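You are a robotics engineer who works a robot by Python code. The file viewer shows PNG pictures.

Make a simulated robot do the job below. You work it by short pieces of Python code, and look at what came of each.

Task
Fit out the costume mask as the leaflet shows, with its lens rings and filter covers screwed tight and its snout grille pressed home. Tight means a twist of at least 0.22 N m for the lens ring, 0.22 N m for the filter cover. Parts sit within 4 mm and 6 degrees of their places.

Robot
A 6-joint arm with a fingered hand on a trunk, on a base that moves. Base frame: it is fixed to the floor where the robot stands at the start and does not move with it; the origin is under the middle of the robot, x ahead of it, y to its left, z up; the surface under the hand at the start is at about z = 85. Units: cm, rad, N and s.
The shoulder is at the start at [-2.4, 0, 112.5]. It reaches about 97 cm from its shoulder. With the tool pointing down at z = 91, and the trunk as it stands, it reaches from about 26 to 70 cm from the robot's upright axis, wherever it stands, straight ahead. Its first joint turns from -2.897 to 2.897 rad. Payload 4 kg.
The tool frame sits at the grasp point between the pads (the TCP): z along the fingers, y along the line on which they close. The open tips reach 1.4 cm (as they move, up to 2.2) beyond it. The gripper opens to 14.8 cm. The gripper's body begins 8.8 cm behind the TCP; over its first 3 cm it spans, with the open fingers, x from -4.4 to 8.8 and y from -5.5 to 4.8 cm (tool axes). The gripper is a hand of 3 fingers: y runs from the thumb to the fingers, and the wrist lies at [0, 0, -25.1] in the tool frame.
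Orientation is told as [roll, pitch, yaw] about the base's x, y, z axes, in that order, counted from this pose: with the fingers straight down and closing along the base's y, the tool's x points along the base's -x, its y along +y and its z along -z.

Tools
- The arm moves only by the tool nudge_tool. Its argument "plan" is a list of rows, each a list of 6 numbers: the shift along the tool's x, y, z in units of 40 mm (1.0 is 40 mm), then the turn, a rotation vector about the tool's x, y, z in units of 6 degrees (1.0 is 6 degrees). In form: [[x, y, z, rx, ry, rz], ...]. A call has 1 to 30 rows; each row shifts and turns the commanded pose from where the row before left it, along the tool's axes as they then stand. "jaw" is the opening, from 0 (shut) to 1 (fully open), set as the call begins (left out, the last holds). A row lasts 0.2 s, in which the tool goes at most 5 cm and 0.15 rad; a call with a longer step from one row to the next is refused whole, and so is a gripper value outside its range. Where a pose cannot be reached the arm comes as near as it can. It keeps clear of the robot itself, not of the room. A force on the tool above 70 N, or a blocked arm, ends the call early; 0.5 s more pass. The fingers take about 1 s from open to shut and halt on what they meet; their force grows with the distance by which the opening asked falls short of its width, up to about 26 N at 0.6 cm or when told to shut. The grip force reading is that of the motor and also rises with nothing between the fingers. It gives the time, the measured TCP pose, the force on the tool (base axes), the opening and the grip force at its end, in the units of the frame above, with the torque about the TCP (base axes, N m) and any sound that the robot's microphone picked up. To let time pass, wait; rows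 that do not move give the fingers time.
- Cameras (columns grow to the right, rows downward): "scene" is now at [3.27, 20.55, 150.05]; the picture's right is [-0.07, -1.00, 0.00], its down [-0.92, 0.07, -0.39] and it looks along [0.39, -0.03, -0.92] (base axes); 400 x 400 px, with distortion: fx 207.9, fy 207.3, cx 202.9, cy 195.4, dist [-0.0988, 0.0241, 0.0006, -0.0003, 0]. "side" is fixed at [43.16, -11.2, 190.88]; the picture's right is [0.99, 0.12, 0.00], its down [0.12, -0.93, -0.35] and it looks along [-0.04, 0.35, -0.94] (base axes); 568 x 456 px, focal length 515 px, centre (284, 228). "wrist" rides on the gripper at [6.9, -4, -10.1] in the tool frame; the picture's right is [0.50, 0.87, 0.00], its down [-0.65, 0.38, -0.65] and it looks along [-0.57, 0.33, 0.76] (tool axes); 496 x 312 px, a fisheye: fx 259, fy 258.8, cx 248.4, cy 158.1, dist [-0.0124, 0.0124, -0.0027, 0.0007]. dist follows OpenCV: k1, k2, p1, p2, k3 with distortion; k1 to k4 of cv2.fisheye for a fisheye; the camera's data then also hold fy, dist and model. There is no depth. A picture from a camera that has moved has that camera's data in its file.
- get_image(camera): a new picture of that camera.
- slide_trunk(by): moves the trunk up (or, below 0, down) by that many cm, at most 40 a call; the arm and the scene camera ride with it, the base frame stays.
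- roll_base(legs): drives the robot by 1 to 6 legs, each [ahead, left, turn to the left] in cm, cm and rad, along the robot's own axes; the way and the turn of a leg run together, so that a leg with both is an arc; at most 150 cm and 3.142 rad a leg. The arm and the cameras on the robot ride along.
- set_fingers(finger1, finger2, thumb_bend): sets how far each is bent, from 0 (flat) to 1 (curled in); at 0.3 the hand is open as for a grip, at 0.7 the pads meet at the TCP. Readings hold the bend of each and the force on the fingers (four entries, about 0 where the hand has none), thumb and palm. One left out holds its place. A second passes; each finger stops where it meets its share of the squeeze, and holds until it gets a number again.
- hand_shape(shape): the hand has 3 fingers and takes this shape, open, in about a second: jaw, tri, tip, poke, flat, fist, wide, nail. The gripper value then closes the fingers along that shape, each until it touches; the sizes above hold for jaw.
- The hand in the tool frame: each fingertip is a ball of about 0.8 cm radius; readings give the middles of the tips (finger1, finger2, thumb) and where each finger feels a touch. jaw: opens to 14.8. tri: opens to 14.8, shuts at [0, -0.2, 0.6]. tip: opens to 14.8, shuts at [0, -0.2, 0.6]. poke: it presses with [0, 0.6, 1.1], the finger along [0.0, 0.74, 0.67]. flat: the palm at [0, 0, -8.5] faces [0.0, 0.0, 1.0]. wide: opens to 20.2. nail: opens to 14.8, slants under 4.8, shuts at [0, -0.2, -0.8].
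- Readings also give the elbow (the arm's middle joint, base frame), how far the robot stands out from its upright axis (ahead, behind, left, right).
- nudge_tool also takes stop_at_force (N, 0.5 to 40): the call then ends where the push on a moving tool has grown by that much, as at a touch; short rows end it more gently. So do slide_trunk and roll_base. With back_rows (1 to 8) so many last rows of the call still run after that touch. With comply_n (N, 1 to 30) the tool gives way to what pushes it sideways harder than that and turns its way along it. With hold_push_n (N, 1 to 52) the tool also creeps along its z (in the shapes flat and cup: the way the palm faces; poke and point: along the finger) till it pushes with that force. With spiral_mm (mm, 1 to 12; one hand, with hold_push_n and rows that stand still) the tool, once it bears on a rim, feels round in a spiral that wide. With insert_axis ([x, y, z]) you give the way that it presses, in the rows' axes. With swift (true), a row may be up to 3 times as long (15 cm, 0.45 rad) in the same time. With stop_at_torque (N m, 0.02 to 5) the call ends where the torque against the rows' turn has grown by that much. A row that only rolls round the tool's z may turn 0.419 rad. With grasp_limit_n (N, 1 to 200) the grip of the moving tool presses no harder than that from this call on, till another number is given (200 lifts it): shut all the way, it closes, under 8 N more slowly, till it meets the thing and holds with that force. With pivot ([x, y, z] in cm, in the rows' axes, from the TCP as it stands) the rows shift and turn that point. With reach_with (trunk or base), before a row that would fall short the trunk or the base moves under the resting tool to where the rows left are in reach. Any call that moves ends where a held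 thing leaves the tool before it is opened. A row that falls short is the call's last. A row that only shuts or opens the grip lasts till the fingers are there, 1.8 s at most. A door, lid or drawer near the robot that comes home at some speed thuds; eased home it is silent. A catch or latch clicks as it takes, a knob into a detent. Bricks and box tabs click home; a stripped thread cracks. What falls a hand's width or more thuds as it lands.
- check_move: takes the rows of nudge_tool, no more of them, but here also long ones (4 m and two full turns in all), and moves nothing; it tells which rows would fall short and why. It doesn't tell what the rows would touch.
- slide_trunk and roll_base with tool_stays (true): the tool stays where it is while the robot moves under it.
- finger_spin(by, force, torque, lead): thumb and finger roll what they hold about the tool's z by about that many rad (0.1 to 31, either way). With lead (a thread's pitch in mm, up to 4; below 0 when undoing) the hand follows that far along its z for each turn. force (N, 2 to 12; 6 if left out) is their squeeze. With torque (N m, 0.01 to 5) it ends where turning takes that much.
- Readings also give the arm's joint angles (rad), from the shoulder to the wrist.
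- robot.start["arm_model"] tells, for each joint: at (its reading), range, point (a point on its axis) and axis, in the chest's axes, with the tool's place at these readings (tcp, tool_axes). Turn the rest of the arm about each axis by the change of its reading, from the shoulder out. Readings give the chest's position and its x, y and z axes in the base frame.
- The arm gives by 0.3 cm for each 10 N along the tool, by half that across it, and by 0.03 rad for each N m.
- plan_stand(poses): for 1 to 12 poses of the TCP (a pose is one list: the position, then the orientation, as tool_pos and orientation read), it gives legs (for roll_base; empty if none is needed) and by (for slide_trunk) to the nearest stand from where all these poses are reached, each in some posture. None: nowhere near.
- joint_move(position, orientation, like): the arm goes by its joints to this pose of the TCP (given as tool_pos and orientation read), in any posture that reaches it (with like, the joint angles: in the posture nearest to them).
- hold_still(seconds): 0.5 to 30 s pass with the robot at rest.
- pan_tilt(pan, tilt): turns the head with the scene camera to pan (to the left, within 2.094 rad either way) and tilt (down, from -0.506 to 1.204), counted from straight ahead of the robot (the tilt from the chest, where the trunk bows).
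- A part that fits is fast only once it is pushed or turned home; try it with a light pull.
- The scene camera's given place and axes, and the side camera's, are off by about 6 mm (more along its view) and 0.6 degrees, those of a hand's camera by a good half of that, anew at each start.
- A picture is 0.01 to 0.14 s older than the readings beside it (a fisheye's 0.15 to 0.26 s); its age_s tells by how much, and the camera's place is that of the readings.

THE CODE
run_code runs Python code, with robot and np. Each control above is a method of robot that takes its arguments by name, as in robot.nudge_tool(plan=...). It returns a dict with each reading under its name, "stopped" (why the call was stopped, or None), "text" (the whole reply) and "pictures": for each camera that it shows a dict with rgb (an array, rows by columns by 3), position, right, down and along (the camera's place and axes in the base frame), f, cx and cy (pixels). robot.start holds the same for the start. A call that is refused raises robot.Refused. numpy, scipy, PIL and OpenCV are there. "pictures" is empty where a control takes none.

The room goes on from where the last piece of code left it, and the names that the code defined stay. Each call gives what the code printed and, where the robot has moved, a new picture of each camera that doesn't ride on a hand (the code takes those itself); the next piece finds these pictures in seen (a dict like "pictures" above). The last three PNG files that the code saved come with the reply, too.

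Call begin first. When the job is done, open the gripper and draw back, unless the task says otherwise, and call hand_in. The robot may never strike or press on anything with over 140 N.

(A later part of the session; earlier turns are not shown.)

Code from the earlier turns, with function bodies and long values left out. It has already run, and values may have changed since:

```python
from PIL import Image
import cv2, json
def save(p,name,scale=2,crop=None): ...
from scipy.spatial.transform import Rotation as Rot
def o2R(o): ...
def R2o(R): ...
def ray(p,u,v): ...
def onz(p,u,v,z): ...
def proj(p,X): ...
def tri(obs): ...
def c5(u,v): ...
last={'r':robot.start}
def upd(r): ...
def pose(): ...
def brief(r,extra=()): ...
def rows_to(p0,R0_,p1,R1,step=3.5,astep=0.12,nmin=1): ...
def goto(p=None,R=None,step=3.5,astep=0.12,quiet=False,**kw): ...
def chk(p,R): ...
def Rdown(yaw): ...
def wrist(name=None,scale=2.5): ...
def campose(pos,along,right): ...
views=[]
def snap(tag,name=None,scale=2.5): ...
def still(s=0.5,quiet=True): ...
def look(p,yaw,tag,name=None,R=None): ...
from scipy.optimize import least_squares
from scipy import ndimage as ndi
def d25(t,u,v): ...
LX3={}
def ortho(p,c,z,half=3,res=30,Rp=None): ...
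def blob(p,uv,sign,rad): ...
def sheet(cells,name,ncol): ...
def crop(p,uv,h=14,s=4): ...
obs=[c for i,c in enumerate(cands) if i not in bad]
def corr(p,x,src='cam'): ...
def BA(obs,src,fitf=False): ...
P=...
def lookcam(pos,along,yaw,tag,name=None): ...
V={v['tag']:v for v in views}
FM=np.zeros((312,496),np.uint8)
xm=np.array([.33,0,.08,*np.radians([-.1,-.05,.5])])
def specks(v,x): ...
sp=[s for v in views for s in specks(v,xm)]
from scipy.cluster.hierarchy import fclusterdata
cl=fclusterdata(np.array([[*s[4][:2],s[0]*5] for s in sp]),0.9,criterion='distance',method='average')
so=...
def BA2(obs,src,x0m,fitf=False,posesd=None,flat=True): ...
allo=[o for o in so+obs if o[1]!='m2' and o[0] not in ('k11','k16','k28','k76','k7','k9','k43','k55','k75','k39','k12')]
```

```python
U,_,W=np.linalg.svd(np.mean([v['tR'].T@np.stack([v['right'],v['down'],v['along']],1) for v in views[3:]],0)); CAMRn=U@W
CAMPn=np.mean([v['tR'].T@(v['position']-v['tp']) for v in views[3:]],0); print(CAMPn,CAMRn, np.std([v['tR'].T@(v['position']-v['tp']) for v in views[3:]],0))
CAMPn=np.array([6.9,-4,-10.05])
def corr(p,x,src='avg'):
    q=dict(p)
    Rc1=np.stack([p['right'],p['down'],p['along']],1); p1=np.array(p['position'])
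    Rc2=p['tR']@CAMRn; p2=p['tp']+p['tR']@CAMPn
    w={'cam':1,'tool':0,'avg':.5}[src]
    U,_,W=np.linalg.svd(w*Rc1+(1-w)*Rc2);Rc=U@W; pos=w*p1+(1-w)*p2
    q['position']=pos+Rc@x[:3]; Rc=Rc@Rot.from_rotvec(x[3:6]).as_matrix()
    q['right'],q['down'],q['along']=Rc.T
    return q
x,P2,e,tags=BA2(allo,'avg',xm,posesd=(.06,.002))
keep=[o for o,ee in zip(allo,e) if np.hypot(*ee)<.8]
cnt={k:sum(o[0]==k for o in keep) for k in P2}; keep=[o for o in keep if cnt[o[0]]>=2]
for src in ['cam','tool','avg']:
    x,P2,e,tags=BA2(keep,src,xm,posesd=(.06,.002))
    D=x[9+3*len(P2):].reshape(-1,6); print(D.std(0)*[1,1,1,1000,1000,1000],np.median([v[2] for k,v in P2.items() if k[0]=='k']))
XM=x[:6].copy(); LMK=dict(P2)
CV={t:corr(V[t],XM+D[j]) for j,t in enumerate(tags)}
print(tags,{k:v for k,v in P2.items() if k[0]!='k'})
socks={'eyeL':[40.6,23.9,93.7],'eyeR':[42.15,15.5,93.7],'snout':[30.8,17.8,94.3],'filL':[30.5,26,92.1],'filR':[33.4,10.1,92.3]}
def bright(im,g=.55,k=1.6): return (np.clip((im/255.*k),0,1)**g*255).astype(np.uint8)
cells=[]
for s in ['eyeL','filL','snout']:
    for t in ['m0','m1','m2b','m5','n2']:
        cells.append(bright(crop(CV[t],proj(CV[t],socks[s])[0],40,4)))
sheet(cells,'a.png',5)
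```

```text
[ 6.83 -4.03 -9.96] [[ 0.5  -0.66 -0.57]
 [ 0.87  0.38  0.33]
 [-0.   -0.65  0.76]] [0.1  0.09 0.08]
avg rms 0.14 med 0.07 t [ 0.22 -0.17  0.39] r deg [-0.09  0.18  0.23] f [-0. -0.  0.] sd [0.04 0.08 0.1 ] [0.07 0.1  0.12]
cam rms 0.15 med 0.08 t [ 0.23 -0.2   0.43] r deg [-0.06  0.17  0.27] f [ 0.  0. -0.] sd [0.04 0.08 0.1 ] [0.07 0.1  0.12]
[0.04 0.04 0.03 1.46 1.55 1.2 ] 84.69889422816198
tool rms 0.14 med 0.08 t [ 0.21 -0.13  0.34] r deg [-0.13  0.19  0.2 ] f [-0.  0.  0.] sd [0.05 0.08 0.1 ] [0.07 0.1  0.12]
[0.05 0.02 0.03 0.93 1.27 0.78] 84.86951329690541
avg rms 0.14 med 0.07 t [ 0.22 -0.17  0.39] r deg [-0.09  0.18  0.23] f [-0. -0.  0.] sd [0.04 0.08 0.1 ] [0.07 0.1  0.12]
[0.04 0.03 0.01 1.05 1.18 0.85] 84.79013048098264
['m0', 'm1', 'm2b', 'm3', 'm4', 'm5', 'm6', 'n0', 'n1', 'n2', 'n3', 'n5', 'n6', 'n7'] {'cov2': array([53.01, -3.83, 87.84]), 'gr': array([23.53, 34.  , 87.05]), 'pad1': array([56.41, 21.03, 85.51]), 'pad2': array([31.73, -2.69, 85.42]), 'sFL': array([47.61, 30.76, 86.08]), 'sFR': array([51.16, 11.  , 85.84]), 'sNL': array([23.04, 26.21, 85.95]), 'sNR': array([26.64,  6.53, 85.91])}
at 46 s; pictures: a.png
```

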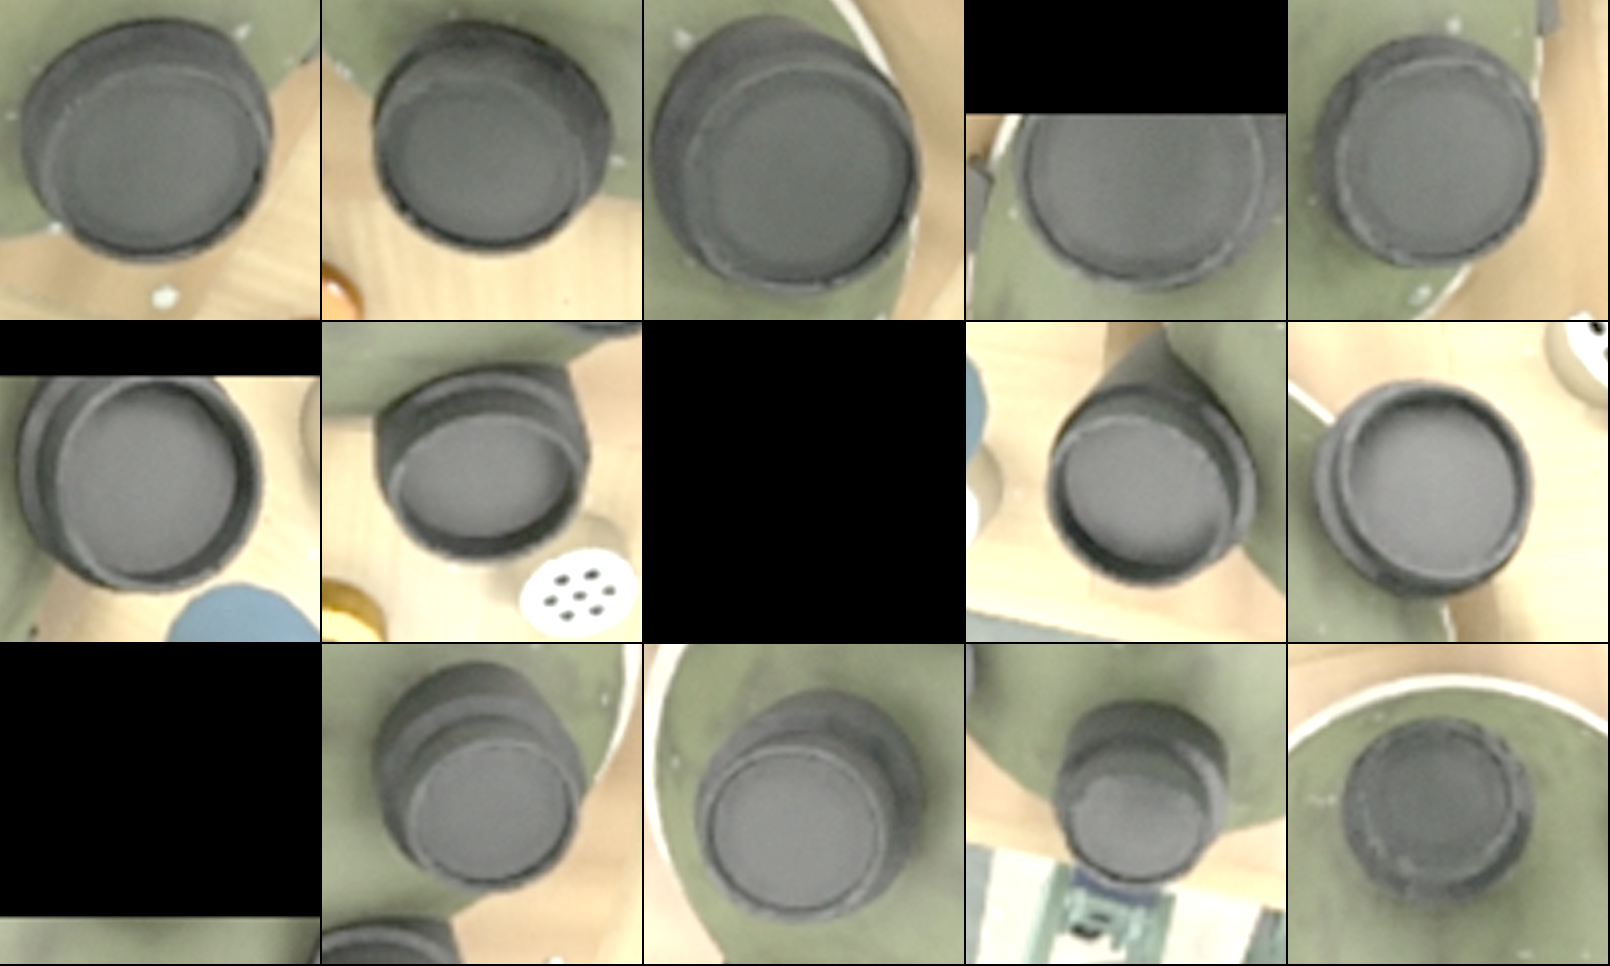

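```python
def rays(p,uv):
    K=np.array([[p['f'],0,p['cx']],[0,p['fy'],p['cy']],[0,0,1.]])
    xy=cv2.fisheye.undistortPoints(np.array(uv,float).reshape(-1,1,2),K,np.array(p['dist'],float))[:,0]
    d=np.array(p['along'])+xy[:,:1]*p['right']+xy[:,1:]*p['down']
    return d/np.linalg.norm(d,axis=1,keepdims=True)
def dark_edges(p,X,rmax=5.5,fm=FM):
    uv=proj(p,X)[0]
    if not(5<uv[0]<490 and 5<uv[1]<306) or fm[int(uv[1]),int(uv[0])]: return np.zeros((0,2))
    g=p['rgb'].astype(float); ch=(g[...,0]+g[...,1])/2-g[...,2]; y=g.mean(2)
    sc=259/np.linalg.norm(X-p['position']); out=[]
    for a in np.arange(0,2*np.pi,np.pi/36):
        rr=np.arange(1.0*sc,rmax*sc,.25); u=uv[0]+rr*np.cos(a);v=uv[1]+rr*np.sin(a)
        c=ndi.map_coordinates(ch,[v,u],order=1,mode='nearest'); yy=ndi.map_coordinates(y,[v,u],order=1,mode='nearest')
        idx=np.nonzero(c>9)[0]
        if not len(idx) or idx[0]<12 or idx[0]>len(rr)-14: continue
        i=idx[0]
        gy=ndi.gaussian_filter1d(yy,2,order=1); j=i-6+np.argmax(gy[i-6:i+9])
        if gy[j]*4<4: continue
        if not(2<u[j]<493 and 2<v[j]<309) or fm[int(v[j]),int(u[j])]: continue
        out.append((u[j],v[j]))
    return np.array(out).reshape(-1,2)
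def axis_of(a,b): n=np.array([a,b,1.]); return n/np.linalg.norm(n)
def sil_dist(O,Dr,c,n,cyls):
    # signed distance of rays to union of cylinders (R, top depth, bottom depth)
    t0=((c-O)*Dr).sum(1); best=np.full(len(O),1e9); which=np.zeros(len(O),int);dep=np.zeros(len(O))
    for k,(Rr,d0,d1) in enumerate(cyls):
        hs=np.linspace(d0,d1,9)
        for h in hs:
            cc=c-n*h; t=((cc-O)@n)/(Dr@n); Q=O+Dr*t[:,None]-cc; rho=np.linalg.norm(Q,axis=1); e=Q/np.maximum(rho,1e-9)[:,None]
            tan=np.cross(n,e); m=np.cross(tan,Dr); m/=np.linalg.norm(m,axis=1,keepdims=True)
            d=(rho-Rr)*abs((m*e).sum(1)); u=d<best; best[u]=d[u];which[u]=k;dep[u]=h
    return best,which,dep
def basis(n):
    e1=np.array([1.,0,0]);e1-=n*(n@e1);e1/=np.linalg.norm(e1);return e1,np.cross(n,e1)
def circ(c,n,r,N=72):
    e1,e2=basis(n);a=np.linspace(0,2*np.pi,N,endpoint=False);return c+r*(np.cos(a)[:,None]*e1+np.sin(a)[:,None]*e2)
def overlay(p,X,circs,h=40,s=4,pts=None,br=True):
    uv=proj(p,X)[0]; c=crop(p,uv,h,s); c=bright(c) if br else c.copy()
    for P_,col in circs:
        for q in (proj(p,P_)-uv+h)*s-.5: cv2.circle(c,(int(round(q[0])),int(round(q[1]))),0,col,-1)
    if pts is not None:
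        for q in (pts-uv+h)*s-.5: cv2.circle(c,(int(round(q[0])),int(round(q[1]))),1,(0,0,255),-1)
    return c
SF={};ED={}
for s,X in socks.items():
    X=np.array(X);O=[];Dr=[]
    for t,p in CV.items():
        if t in('n5','n6','n7'): continue
        e=dark_edges(p,X); ED[s,t]=e
        if len(e): Dr.append(rays(p,e));O.append(np.tile(p['position'],(len(e),1)))
    O=np.concatenate(O);Dr=np.concatenate(Dr)
    def f(x,fin=False):
        d,wh,dep=sil_dist(O,Dr,x[:3],axis_of(x[3],x[4]),[(x[5],0,x[7]),(x[6],x[7],x[7]+3)])
        d=np.where((wh==1)&(dep>x[7]+.01)&(d<0),d*0.03,d)
        return d
    r0=1.7 if s=='snout' else 2.4
    x=np.array([*X,0,0,r0,r0+.4,1.0])
    for fs in(.2,.05,.02): x=least_squares(f,x,loss='cauchy',f_scale=fs).x
    SF[s]=x; n=axis_of(x[3],x[4]); print(s,x[:3],'n',n.round(3),'tilt %.1f az %.1f'%(np.degrees(np.arccos(n[2])),np.degrees(np.arctan2(n[1],n[0]))),'Rn,Rb,h',x[5:],'med',np.median(abs(f(x))).round(3),len(O))
cells=[]
for s,ts in [('eyeL',['m0','m1','m2b','m6','n2']),('eyeR',['m0','m1','m2b','m5','n2']),('filL',['m0','m1','m6','m5','n2']),('snout',['m4','m1','m2b','m5','n2'])]:
    x=SF[s];n=axis_of(x[3],x[4]);c=x[:3]
    for t in ts: cells.append(overlay(CV[t],c,[(circ(c,n,x[5]),(255,0,0)),(circ(c-n*x[7],n,x[6]),(0,255,255))],pts=ED[s,t]))
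sheet(cells,'a.png',5)
```

```text
eyeL [40.52 23.65 94.66] n [-0.02  0.02  1.  ] tilt 1.8 az 134.7 Rn,Rb,h [2.38 2.89 1.35] med 0.024 532
eyeR [42.11 15.29 94.59] n [-0.   -0.01  1.  ] tilt 0.8 az -106.6 Rn,Rb,h [2.41 2.91 1.33] med 0.021 618
snout [30.88 17.53 95.59] n [-0.02  0.01  1.  ] tilt 1.2 az 161.6 Rn,Rb,h [1.66 2.22 1.32] med 0.018 583
filL [30.71 25.24 93.01] n [ 0.02 -0.12  0.99] tilt 7.0 az -81.5 Rn,Rb,h [2.65 2.9  1.05] med 0.024 454
filR [33.51 10.05 93.37] n [-0.   -0.02  1.  ] tilt 0.9 az -91.1 Rn,Rb,h [2.39 2.89 1.3 ] med 0.018 546
at 46 s; pictures: a.png
```

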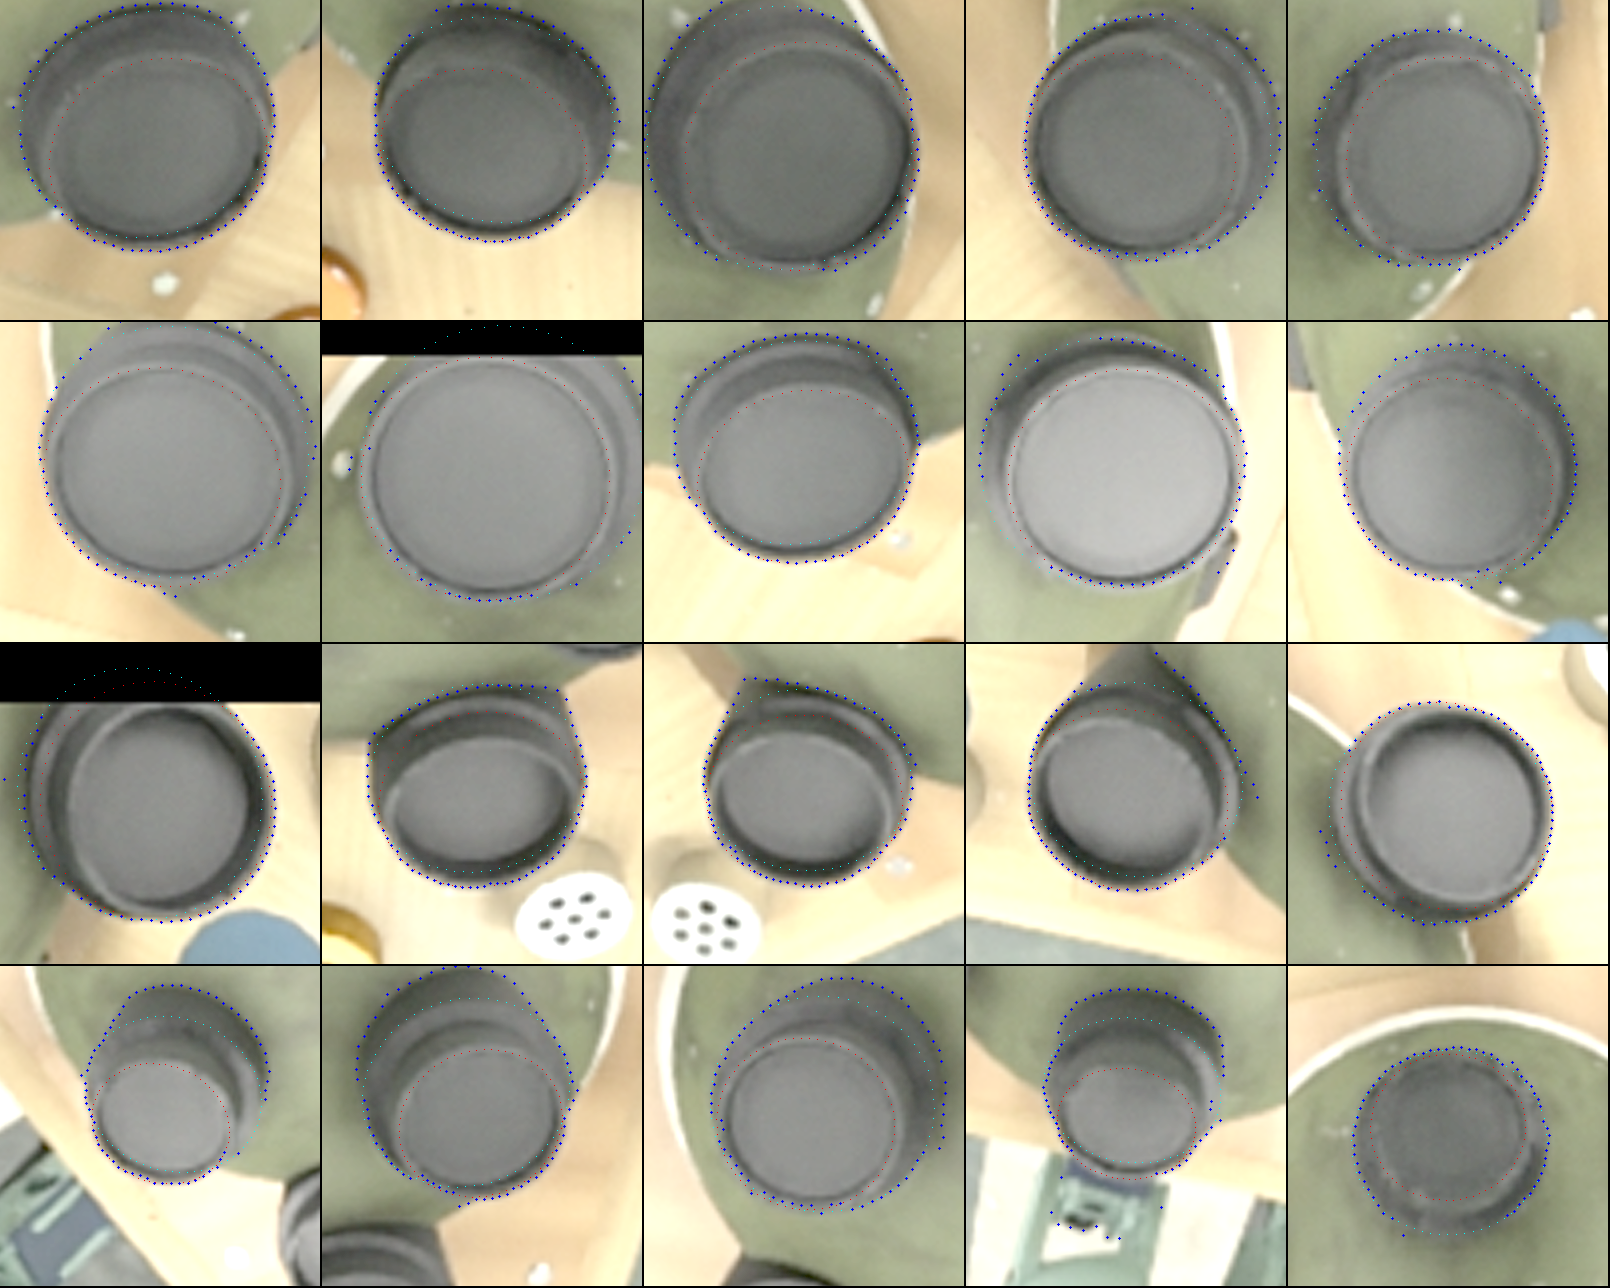

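```python
SK={};Z=np.array([0,0,1.])
for s,X in socks.items():
    O=[];Dr=[]
    for t,p in CV.items():
        e=ED.get((s,t),[])
        if len(e): Dr.append(rays(p,e));O.append(np.tile(p['position'],(len(e),1)))
    O=np.concatenate(O);Dr=np.concatenate(Dr)
    def f(x):
        d,wh,dep=sil_dist(O,Dr,x[:3],Z,[(x[3],0,x[5]),(x[4],x[5],x[5]+5)])
        return np.where((wh==1)&(dep>x[5]+.01)&(d<0),d*0.03,d)
    x=np.array([*SF[s][:3],*SF[s][5:]])
    if s=='filL': x=np.array([30.6,25.7,93.35,2.39,2.89,1.3])
    for fs in(.05,.02): x=least_squares(f,x,loss='cauchy',f_scale=fs).x
    SK[s]=x; print(s,x,np.median(abs(f(x))).round(3))
print(np.linalg.norm(SK['eyeL'][:2]-SK['eyeR'][:2]),np.linalg.norm(SK['filL'][:2]-SK['filR'][:2]),(SK['eyeL']+SK['eyeR'])/2,(SK['filL']+SK['filR'])/2)
# generic model-guided edge fit of an upright cylinder standing on the table
TZ=84.85
def sil_pts(p,c,r,h,N=60):
    a=np.linspace(0,2*np.pi,180,endpoint=False); e=np.stack([np.cos(a),np.sin(a),0*a],1)
    P_=np.concatenate([c+r*e,c+r*e-[0,0,h]]); uv=proj(p,P_).astype(np.float32)
    hull=cv2.convexHull(uv)[:,0].astype(float); hull=np.vstack([hull,hull[:1]])
    L=np.r_[0,np.cumsum(np.linalg.norm(np.diff(hull,axis=0),axis=1))]; s=np.linspace(0,L[-1],N,endpoint=False)
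    q=np.stack([np.interp(s,L,hull[:,0]),np.interp(s,L,hull[:,1])],1)
    tg=np.roll(q,-1,0)-np.roll(q,1,0); nn=np.stack([tg[:,1],-tg[:,0]],1); nn/=np.linalg.norm(nn,axis=1,keepdims=True)
    if ((q-q.mean(0))*nn).sum()<0: nn=-nn
    return q,nn
def find_edges(p,q,nn,w,feat,fm):
    g=feat(p['rgb'].astype(float)); s=np.arange(-w-2,w+2.01,.25); out=[]
    for a,b in zip(q,nn):
        u=a[0]+s*b[0];v=a[1]+s*b[1]
        if u.min()<1 or u.max()>494 or v.min()<1 or v.max()>310 or fm[int(a[1]),int(a[0])]: continue
        pr=ndi.map_coordinates(g,[v,u],order=1); d=-ndi.gaussian_filter1d(pr,2.5,order=1)[8:-8]*4; j=d.argmax()
        if d[j]>4 and 0<j<len(d)-1: out.append((u[j+8],v[j+8]))
    return np.array(out).reshape(-1,2)
FEAT={'orange':lambda g:g[...,0]-g[...,1]-.3*g[...,2],'brass':lambda g:120*(g[...,0]-g[...,2]*1.0)/(g[...,0]+g[...,2]+10),'grey':lambda g:-200*(g[...,0]-g[...,2])/(g[...,0]+g[...,2]+10),'brown':lambda g:200*(g[...,0]-g[...,1])/(g[...,0]+g[...,1]+10),'white':lambda g:g[...,2],'red':lambda g:g[...,0]-g[...,1]}
def fitcyl(ps,c,r,h,feat,fix=False,zb=None,fms=None,ws=(6,3,2),maxd=38):
    zb=TZ if zb is None else zb
    x=np.array([c[0],c[1],r,h],float)
    for w in ws:
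        O=[];Dr=[];E=[]
        for i,p in enumerate(ps):
            cc=np.array([x[0],x[1],zb+x[3]]); e=np.zeros((0,2))
            if np.linalg.norm(cc-p['position'])<maxd and (cc-p['position'])@p['along']>0:
                e=find_edges(p,*sil_pts(p,cc,x[2],x[3]),w,FEAT[feat],p.get('fm',FM))
            if len(e)<8: e=np.zeros((0,2))
            E.append(e)
            if len(e): Dr.append(rays(p,e));O.append(np.tile(p['position'],(len(e),1)))
        O=np.concatenate(O);Dr=np.concatenate(Dr)
        def f(y):
            d=sil_dist(O,Dr,np.array([y[0],y[1],zb+y[3]]),Z,[(y[2],0,y[3])])[0]
            return np.r_[d,(y[2:]-[r,h])*(10 if fix else .001)]
        x=least_squares(f,x,loss='cauchy',f_scale=.04).x
    return x,E,np.median(abs(f(x)))
parts={'lens1':([48.2,37.8],2.1,.8,'orange'),'lens2':([57.9,6.0],2.1,.8,'orange'),'ring1':([32.4,40.3],2.8,1.8,'brass'),'ring2':([50.7,48.2],2.8,1.8,'brass'),'grille':([23.53,34],2.05,2.1,'grey'),'cart1':([42.2,46.1],2.1,2,'grey'),'cart2':([42.5,-3.1],2.1,2,'grey'),'pad1':([56.4,21.03],2.1,.7,'white'),'pad2':([31.73,-2.7],2.1,.7,'white'),'cov2':([53,-3.83],2.8,3,'brown')}
PF={};cells=[];ps=list(CV.values())
for k,(c,r_,h,ft) in parts.items():
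    x,E,m=fitcyl(ps,c,r_,h,ft);PF[k]=x;print(k,x,round(m,3),sum(len(e)>0 for e in E))
    cc=np.array([x[0],x[1],TZ+x[3]])
    for i in sorted([i for i in range(len(ps)) if len(E[i])>30],key=lambda i:np.linalg.norm(cc-ps[i]['position']))[:2]:
        cells.append(overlay(ps[i],cc,[(circ(cc,Z,x[2]),(255,0,0)),(circ(cc-Z*x[3],Z,x[2]),(0,255,255))],pts=E[i],br=False))
sheet(cells,'a.png',5)
```

```text
eyeL [40.55 23.6  94.65  2.39  2.89  1.31] 0.029
eyeR [42.12 15.31 94.57  2.42  2.9   1.32] 0.025
snout [30.92 17.53 95.59  1.67  2.22  1.32] 0.025
filL [30.69 25.4  93.28  2.5   2.89  1.15] 0.025
filR [33.51 10.08 93.34  2.41  2.89  1.28] 0.021
8.434661333484886 15.579285211803226 [41.34 19.45 94.61  2.4   2.9   1.31] [32.1  17.74 93.31  2.46  2.89  1.22]
lens1 [48.   37.95  2.16  1.  ] 0.03 5
Traceback (most recent call last):
  File "code17", line 58, in <module>
    x,E,m=fitcyl(ps,c,r_,h,ft);PF[k]=x;print(k,x,round(m,3),sum(len(e)>0 for e in E))
          ~~~~~~^^^^^^^^^^^^^^
  File "code17", line 49, in fitcyl
    O=np.concatenate(O);Dr=np.concatenate(Dr)
ValueError: need at least one array to concatenate
at 46 s; pictures: none, as the robot has not moved
```

```python
PF={};cells=[];ps=list(CV.values())
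parts['lens2']=([58.2,5.7],2.1,.9,'orange')
FEAT['orange']=lambda g:255*(g[...,0]-g[...,1])/(g[...,0]+g[...,1]+10)
for k,(c,r_,h,ft) in parts.items():
    try: x,E,m=fitcyl(ps,c,r_,h,ft,maxd=42)
    except Exception as ex: print(k,ex); continue
    PF[k]=x;print(k,x,round(m,3),sum(len(e)>0 for e in E))
    cc=np.array([x[0],x[1],TZ+x[3]])
    for i in sorted([i for i in range(len(ps)) if len(E[i])>30],key=lambda i:np.linalg.norm(cc-ps[i]['position']))[:2]:
        cells.append(overlay(ps[i],cc,[(circ(cc,Z,x[2]),(255,0,0)),(circ(cc-Z*x[3],Z,x[2]),(0,255,255))],pts=E[i],br=False))
sheet(cells,'a.png',5)
```

```text
lens1 [48.03 37.99  2.17  1.01] 0.036 8
lens2 [57.94  5.88  2.23  0.83] 0.003 2
ring1 [32.17 40.41  2.96  1.81] 0.039 9
ring2 [50.76 48.65  2.95  1.72] 0.025 3
grille [23.54 34.    2.13  2.27] 0.027 7
cart1 [42.02 46.24  2.17  2.05] 0.027 4
cart2 [43.02 -4.05  2.24  0.89] 0.021 3
pad1 [56.85 21.05  1.93  0.62] 0.068 8
pad2 [31.66 -2.99  2.01  0.51] 0.04 4
cov2 [53.05 -3.81  2.95  2.9 ] 0.008 3
at 46 s; pictures: a.png
```

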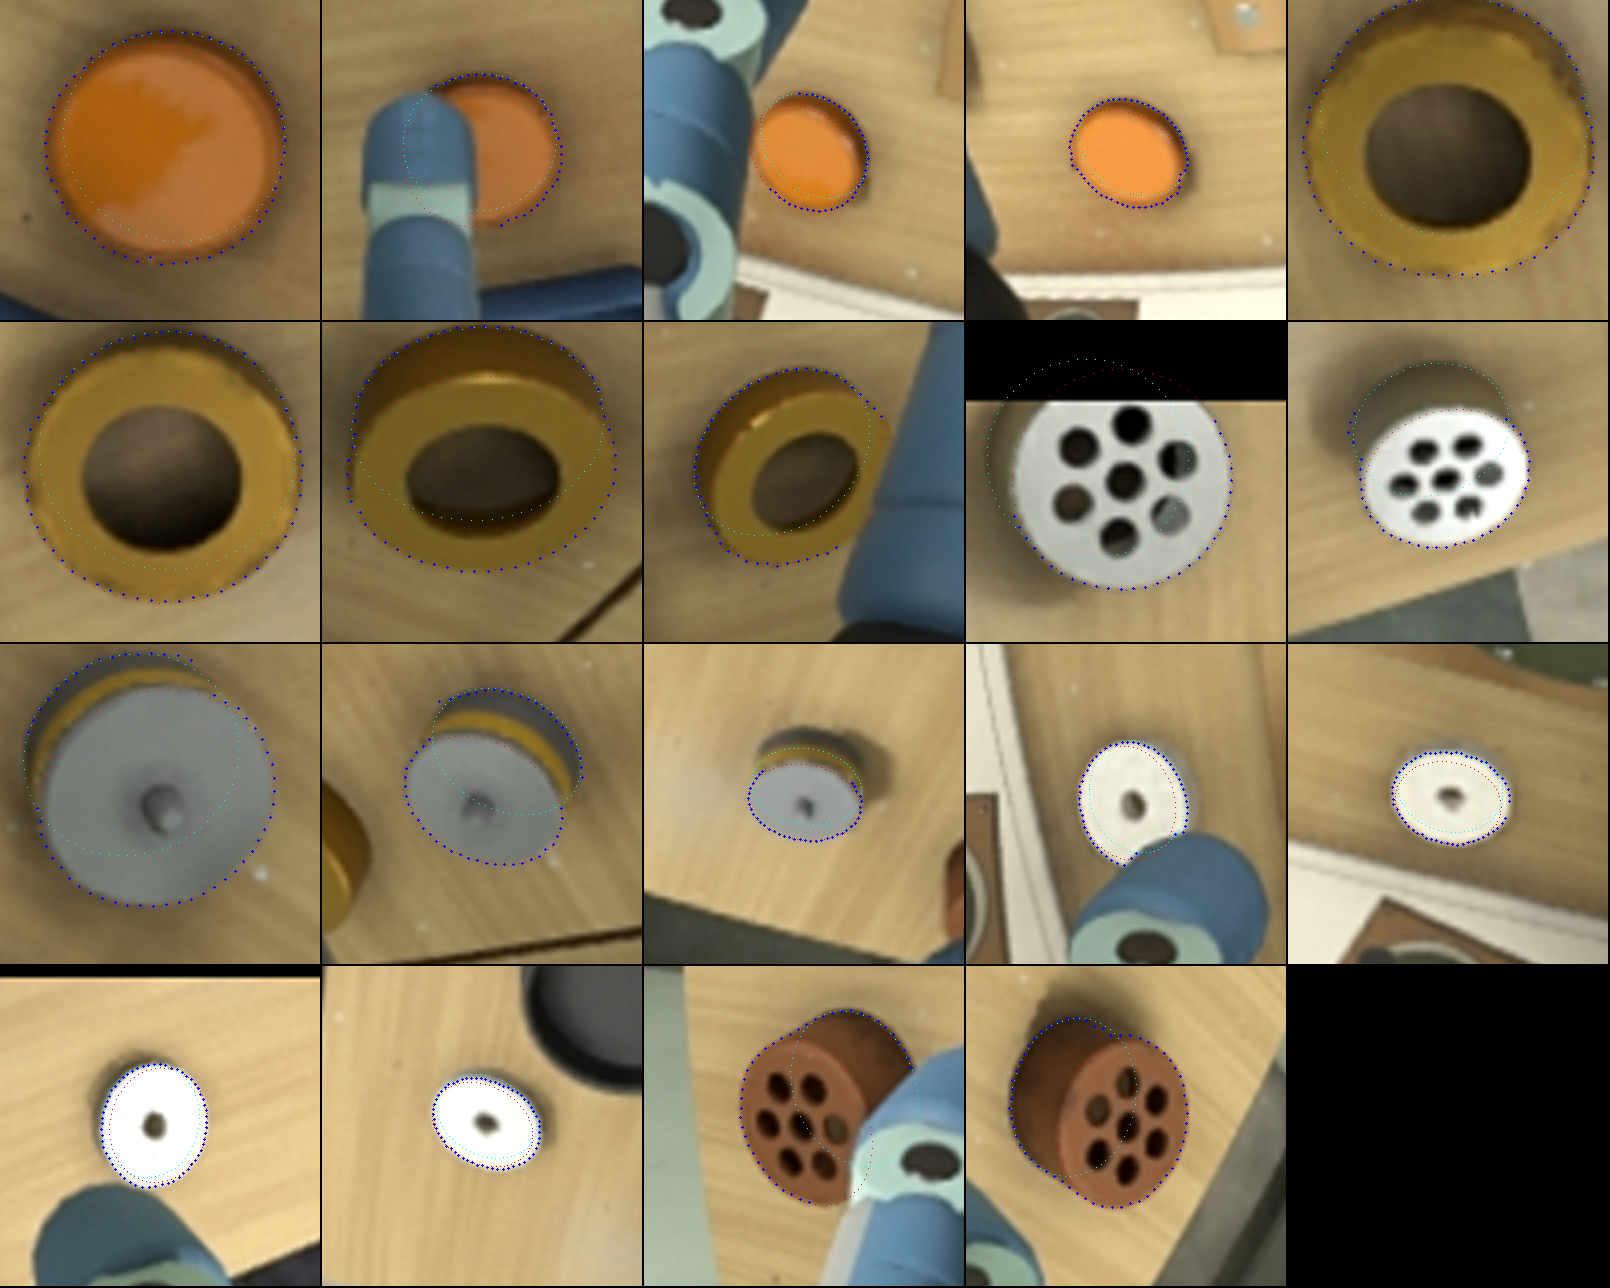

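```python
SK['filL'][:3]=[30.68,25.41,93.33]; SK['filL'][3:]=SK['filR'][3:]
def q6(): return last['r']['joint angles'][-1]
def yaw_now():
    P,R=pose(); y=R2o(R)[2]; ref=-np.arctan2(P[1]-last['r']['robot x, y, heading'][1],P[0]-last['r']['robot x, y, heading'][0])+2*last['r']['robot x, y, heading'][2]*0
    return y
def mv(p=None,yaw=None,dyaw=None,step=3.5,astep=0.14,quiet=True,check=True,**kw):
    """tool upright at the end; dyaw = explicit turn about the vertical, else yaw (short way unless the wrist can't)"""
    p0,Rc=pose(); p=p0 if p is None else np.array(p,float); y0=R2o(Rc)[2]
    if dyaw is None:
        dyaw=0 if yaw is None else (yaw-y0+np.pi)%(2*np.pi)-np.pi
        bx,by=last['r']['robot x, y, heading'][:2]
        daz=np.arctan2(p[1]-by,p[0]-bx)-np.arctan2(p0[1]-by,p0[0]-bx)
        if yaw is not None and abs(q6()+daz-dyaw)>2.9: dyaw-=2*np.pi*np.sign(dyaw)
    tilt=Rot.from_matrix(Rdown(y0).T@Rc).as_rotvec()
    n=max(1,int(np.ceil(np.linalg.norm(p-p0)/step)),int(np.ceil(np.hypot(dyaw,np.linalg.norm(tilt))/astep)))
    rows=[];Rp=Rc
    for i in range(1,n+1):
        Rn=Rdown(y0+dyaw*i/n)@Rot.from_rotvec(tilt*(1-i/n)).as_matrix()
        rows.append([float(a) for a in [*(Rp.T@(p-p0)/n/4),*(Rot.from_matrix(Rp.T@Rn).as_rotvec()/np.radians(6))]]); Rp=Rn
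    while rows:
        if check:
            t=robot.check_move(plan=rows[:30])['text']
            if 'every row' not in t: raise Exception(t)
        r=upd(robot.nudge_tool(plan=rows[:30],**kw)); rows=rows[30:]
        if r['stopped']: break
    if not quiet or r['stopped']: brief(r)
    return r
def jaw(j,n=2,**kw): return upd(robot.nudge_tool(plan=[[0]*6]*n,jaw=float(j),**kw))
mv([42,38,102],0.0,quiet=False); print(q6())
cells=[]
for sh in ['jaw','tri','tip','nail']:
    upd(robot.hand_shape(shape=sh))
    for j in [.45,.35,.28,.15,.04]:
        r=jaw(j,3); print(sh,j,r['width'],r['bend'],r['fingertips'])
        if j in(.28,.04): cells.append(cv2.resize(wrist()['rgb'][:,60:436],None,fx=1.1,fy=1.1))
sheet(cells,'a.png',4)
```

```text
t 50.1 pos [41.85, 38.23, 102.15] ori [-0.003, 0.002, 0.005] F [0.0, 0.4, -0.1] M [0.01, -0.01, -0.02] w 14.78 gf 0.0 stop None
    joints allow a turn about the tool's z of : [3.665, -2.094]
-0.799
jaw 0.45 6.69 [0.52, 0.52, 0.52] [[3.46, 1.93, 0.57], [-3.5, 1.94, 0.59], [-0.09, -4.19, 0.61]]
jaw 0.35 5.15 [0.56, 0.56, 0.56] [[2.89, 1.7, 0.63], [-2.84, 1.73, 0.63], [-0.05, -3.43, 0.62]]
jaw 0.28 4.2 [0.6, 0.6, 0.59] [[2.39, 1.3, 0.49], [-2.36, 1.37, 0.47], [-0.04, -2.79, 0.59]]
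jaw 0.15 2.2 [0.64, 0.64, 0.64] [[1.62, 0.96, 0.45], [-1.64, 0.95, 0.63], [-0.05, -1.79, 0.65]]
jaw 0.04 0.65 [0.7, 0.7, 0.68] [[0.78, 0.5, 0.48], [-0.81, 0.39, 0.55], [0.03, -1.02, 0.44]]
tri 0.45 6.58 [0.52, 0.52, 0.52] [[3.53, 2.01, 0.58], [-3.54, 2.08, 0.65], [-0.03, -4.13, 0.6]]
tri 0.35 5.01 [0.56, 0.56, 0.56] [[2.85, 1.73, 0.6], [-2.88, 1.69, 0.59], [0.06, -3.3, 0.55]]
tri 0.28 4.12 [0.6, 0.59, 0.59] [[2.36, 1.38, 0.5], [-2.39, 1.43, 0.64], [0.04, -2.88, 0.6]]
tri 0.15 2.16 [0.64, 0.64, 0.64] [[1.59, 0.92, 0.64], [-1.64, 0.91, 0.57], [0.03, -1.86, 0.59]]
tri 0.04 0.49 [0.7, 0.7, 0.69] [[0.77, 0.49, 0.59], [-0.77, 0.48, 0.5], [0.0, -1.06, 0.64]]
tip 0.45 6.57 [0.52, 0.52, 0.52] [[3.54, 2.01, 0.57], [-3.66, 2.1, 0.57], [-0.01, -4.1, 0.57]]
tip 0.35 5.11 [0.56, 0.56, 0.56] [[2.89, 1.69, 0.63], [-2.87, 1.65, 0.58], [-0.01, -3.48, 0.64]]
tip 0.28 4.05 [0.59, 0.59, 0.59] [[2.52, 1.47, 0.61], [-2.48, 1.43, 0.57], [-0.06, -2.81, 0.6]]
tip 0.15 2.12 [0.64, 0.64, 0.64] [[1.59, 0.89, 0.57], [-1.62, 0.91, 0.55], [-0.01, -1.84, 0.59]]
tip 0.04 0.62 [0.68, 0.68, 0.68] [[0.91, 0.4, 0.6], [-0.92, 0.49, 0.54], [0.06, -1.12, 0.52]]
nail 0.45 6.62 [0.53, 0.53, 0.48] [[3.43, 2.07, 0.3], [-3.51, 2.07, 0.35], [-0.05, -4.13, 0.18]]
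nail 0.35 5.16 [0.59, 0.59, 0.48] [[2.93, 1.56, -0.55], [-2.86, 1.65, -0.51], [0.0, -3.23, -0.6]]
nail 0.28 3.96 [0.63, 0.63, 0.52] [[2.36, 1.34, -0.78], [-2.54, 1.36, -0.77], [0.06, -2.87, -0.85]]
nail 0.15 2.18 [0.7, 0.7, 0.57] [[1.66, 0.96, -0.81], [-1.47, 0.96, -0.95], [-0.02, -1.89, -0.8]]
nail 0.04 0.58 [0.73, 0.73, 0.62] [[0.91, 0.43, -0.83], [-0.92, 0.61, -0.8], [0.04, -1.17, -0.78]]
at 86 s; pictures: scene, side, a.png
```

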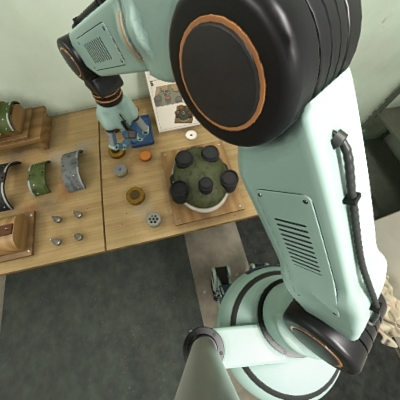

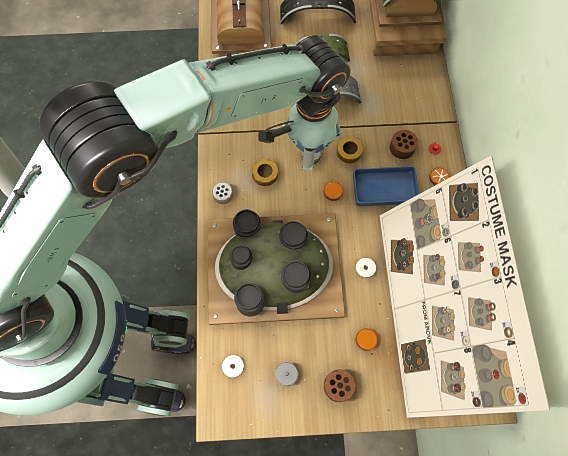

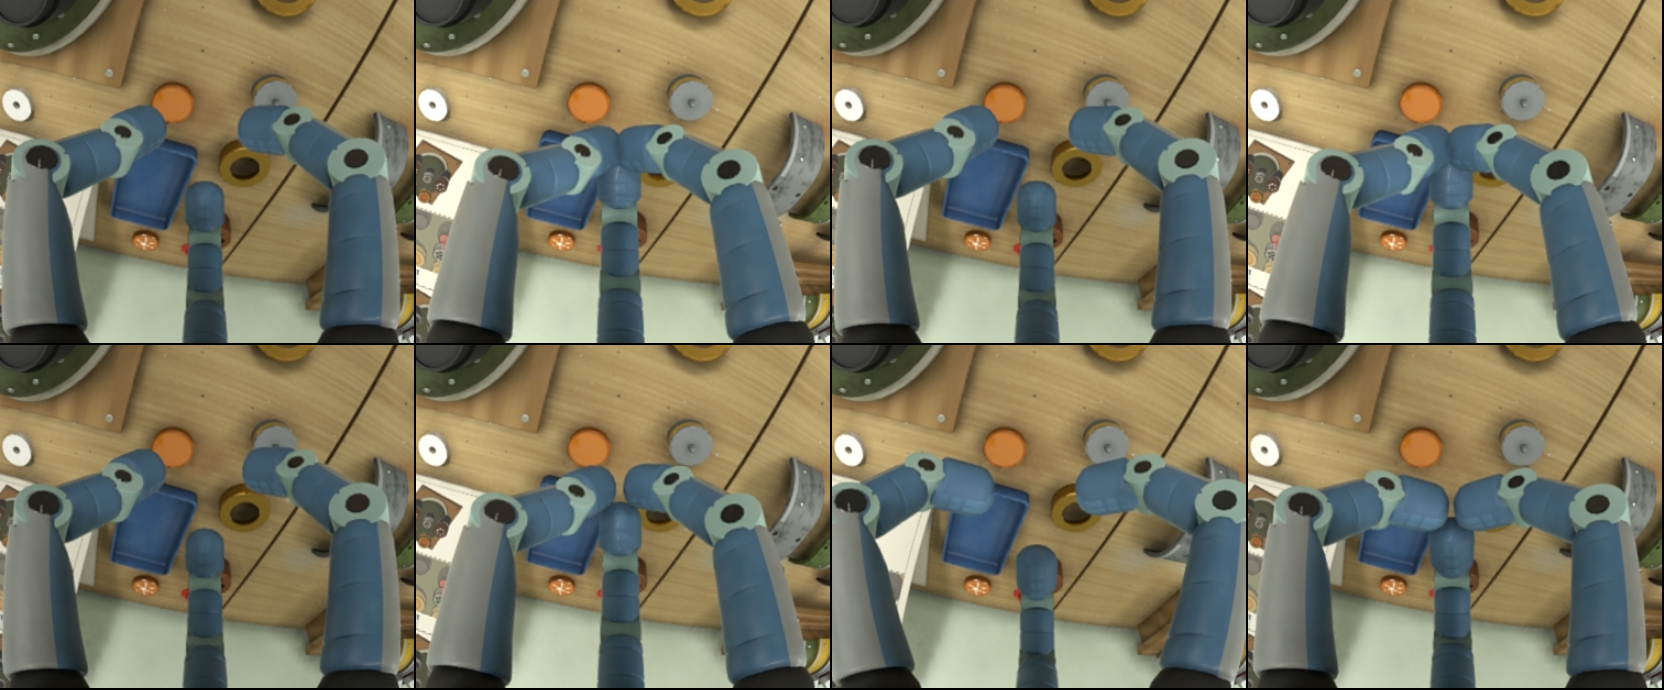

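```python
def cam(tag=None,name=None,wait=True):
    if wait: still(0.5)
    p=snap(tag or 'v%d'%len(views),name); V[p['tag']]=p
    c=corr(p,XM); c['fm']=fingermask(c); return c
def fingermask(p):
    g=ndi.gaussian_filter(p['rgb'].astype(float),(0.7,0.7,0))
    m=((g[...,2]>g[...,0]*1.25)&(g[...,2]>40))|((g[...,1]>g[...,0]*1.12)&(g[...,2]>g[...,0]*1.0)&(g[...,1]>70))
    return ndi.binary_dilation(ndi.binary_opening(m),iterations=3).astype(np.uint8)
def tool_of(c):
    """tool pose that goes with a corrected camera"""
    Rc=np.stack([c['right'],c['down'],c['along']],1)@Rot.from_rotvec(XM[3:]).as_matrix().T
    R=Rc@CAMRn.T; return c['position']-Rc@XM[:3]-R@CAMPn,R
def show(c,circs,name='a.png',X=None,h=80,s=5,pts=None,br=False):
    X=circs[0][0].mean(0) if X is None else X
    uv=proj(c,X)[0]; im=crop(c,uv,h,s); im=bright(im) if br else im.copy()
    for P_,col in circs:
        for q in (proj(c,P_)-uv+h)*s-.5: cv2.circle(im,(int(round(q[0])),int(round(q[1]))),1,col,-1)
    if pts is not None:
        for q in (pts-uv+h)*s-.5: cv2.circle(im,(int(round(q[0])),int(round(q[1]))),1,(0,0,255),-1)
    if name: Image.fromarray(im).save(name)
    return im
RED=(255,0,0);CY=(0,255,255)
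upd(robot.hand_shape(shape='tri')); jaw(.40,3)
mv([48.02,37.97,92],0.7); mv([48.02,37.97,89]); 
c1=cam(name='w.png'); brief(last['r']); print(tool_of(c1)[0])
x,E,m=fitcyl([c1],[48.02,37.97],2.16,1.0,'orange'); print(x,m)
cc=np.array([x[0],x[1],TZ+x[3]]); show(c1,[(circ(cc,Z,x[2]),RED),(circ(cc-Z*x[3],Z,x[2]),CY)],pts=E[0])
```

```text
t 91.4 pos [48.03, 37.97, 89.15] ori [0.001, 0.0, 0.691] F [0.2, -0.2, -0.6] M [-0.02, 0.04, 0.0] w 5.92 gf 0.0 stop None
    mean force : [-0.2, 0.22, 0.36]
[48.05 37.94 89.11]
[48.07 38.1   2.25  0.74] 0.01595912637409348
at 91 s; pictures: scene, side, w.png, a.png
```

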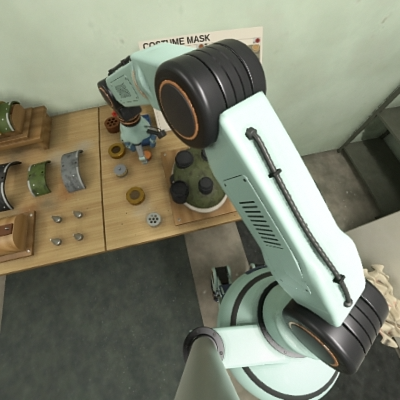

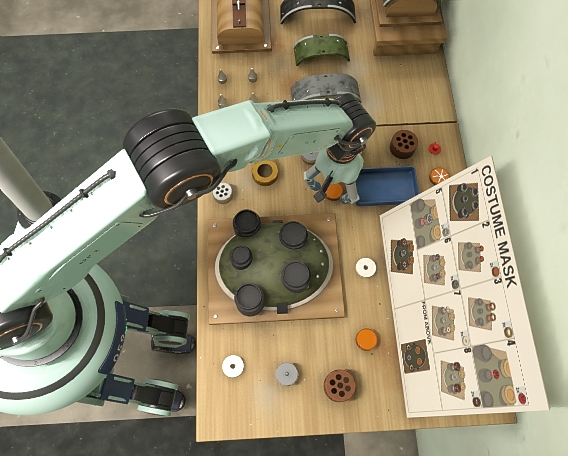

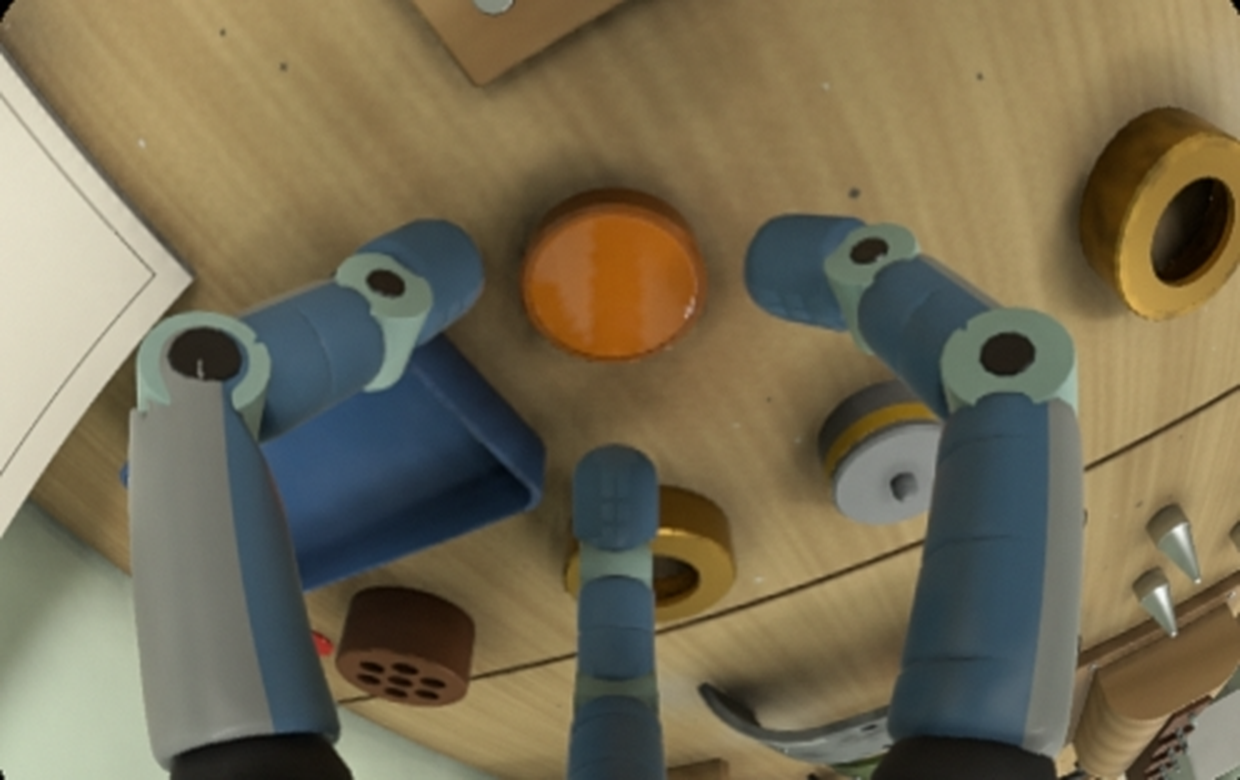

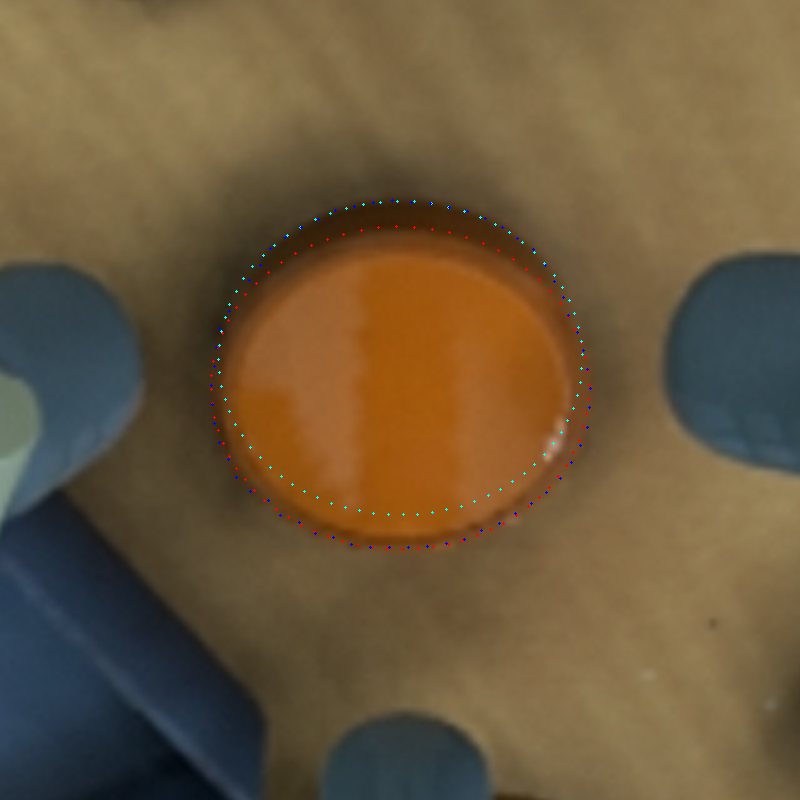

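```python
def down(d,f=3,step=.1,**kw):
    n=int(np.ceil(d/step)); P,R=pose(); row=[*(R.T@np.array([0,0,-d/n])/4),0,0,0]; row=[float(a) for a in row]
    while n>0:
        r=upd(robot.nudge_tool(plan=[row]*min(n,30),stop_at_force=f,**kw)); n-=30
        if r['stopped']: break
    return r
def rel(d,n=1,**kw):
    P,R=pose(); row=[float(a) for a in [*(R.T@np.array(d,float)/n/4),0,0,0]]
    return upd(robot.nudge_tool(plan=[row]*n,**kw))
mv([48.04,38.0,87.0])
r=down(1.4,2.5,.07); print(r['text'])
r=still(.6,False)
```

```text
time_s: 94.0
tool_pos: [47.94, 38.06, 86.45]
orientation: [0.0, -0.004, 0.691]
force: [-0.3, 0.0, 0.5]
moment: [0.05, -0.01, 0.01]
width: 6.0
grip_force: 0.0
shape: tri
bend: [0.54, 0.54, 0.54]
finger forces: [0.2, 0.5, 0.0, 0.0, 0.0, 0.0]
fingertips: [[3.18, 1.81, 0.55], [-3.32, 1.82, 0.6], [-0.02, -3.7, 0.64]]
touch: [-, [-3.19, 2.0, 1.51], -]
joint angles: [-0.649, 0.887, 0.0, 1.239, -0.101, 0.908, -1.555]
elbow: [25.01, 19.09, 129.83]
joints allow a turn about the tool's z of: [4.538, -1.396]
trunk travel left (down, up): [-27.5, 4.2]
robot x, y, heading: [-0.1, -0.01, 0.003]
stands out: [53.8, 27.8, 45.2, 26.0]
chest position: [-5.47, 0.02, 112.87]
chest axes: [[0.9912, 0.0, -0.1322], [0.0, 1.0, 0.0], [0.1322, 0.0, 0.9912]]
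head pan, tilt: [-0.073, 1.169]
stopped in row 8: the force on the tool changed by as much as was asked; the commanded pose now lies on the row's line, as far along as the tool got
t 94.6 pos [47.95, 38.06, 86.45] ori [0.0, -0.003, 0.691] F [-0.5, 0.0, -0.2] M [0.02, 0.0, -0.01] w 6.0 gf 0.0 stop None
    mean force : [-0.03, -0.03, 0.28]
    touch : [None, [-3.15, 1.98, 1.53], None]
at 95 s; pictures: scene, side
```

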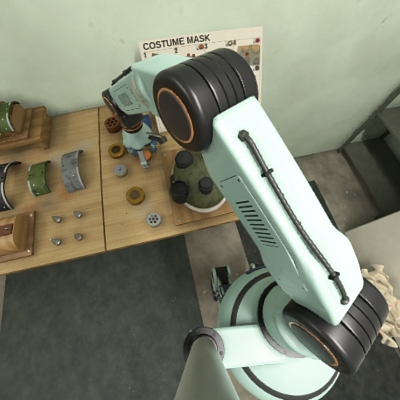

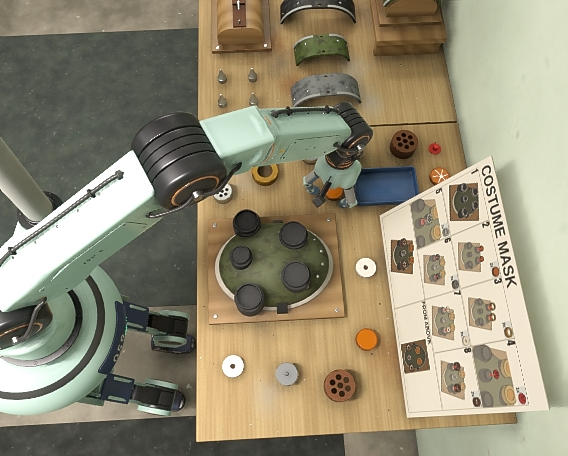

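```python
TZ=84.9
def fb(r=None):
    r=r or last['r']; print('  pos',r['tool_pos'],'ori',r['orientation'],'F',r.get('mean force',r['force']),'M',r['moment'],'w',r['width'],'gf',r['grip_force'],'ff',r['finger forces'],'\n   tips',r['fingertips'],'touch',r.get('touch'),'q6',r['joint angles'][-1],'stop',r['stopped'],r.get('sound',''))
r=jaw(0,4,grasp_limit_n=6); fb(); 
r=rel([0,0,2.4],4); fb()
c1=cam(name='w.png'); fb()
```

```text
pos [47.95, 38.06, 86.43] ori [0.0, -0.003, 0.691] F [0.1, 0.05, 0.39] M [0.04, -0.02, 0.0] w 4.18 gf 5.9 ff [4.3, 4.9, 0.0, 0.1, 4.7, 0.0] 
   tips [[2.33, 1.4, 0.51], [-2.38, 1.28, 0.5], [0.0, -2.69, 0.48]] touch [[1.86, 1.06, 0.47], [-1.82, 1.1, 0.51], [-0.03, -2.21, 0.57]] q6 -1.555 stop None 
  pos [47.87, 38.06, 88.9] ori [0.0, -0.003, 0.691] F [0.4, 0.1, -0.2] M [0.02, 0.0, 0.0] w 4.18 gf 6.0 ff [4.2, 4.9, 0.1, 0.0, 4.7, 0.0] 
   tips [[2.33, 1.4, 0.51], [-2.38, 1.28, 0.5], [0.0, -2.69, 0.48]] touch [[1.9, 1.06, 0.48], [-1.78, 1.16, 0.49], [0.09, -2.2, 0.52]] q6 -1.555 stop None 
  pos [47.87, 38.06, 88.89] ori [0.0, -0.003, 0.691] F [-0.08, -0.31, -0.21] M [0.02, 0.02, -0.04] w 4.18 gf 5.5 ff [4.3, 4.8, 0.1, 0.0, 4.7, 0.0] 
   tips [[2.33, 1.4, 0.51], [-2.38, 1.28, 0.5], [0.0, -2.69, 0.48]] touch [[1.96, 1.01, 0.5], [-1.86, 1.08, 0.58], [-0.01, -2.19, 0.53]] q6 -1.555 stop None
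at 98 s; pictures: scene, side, w.png
```

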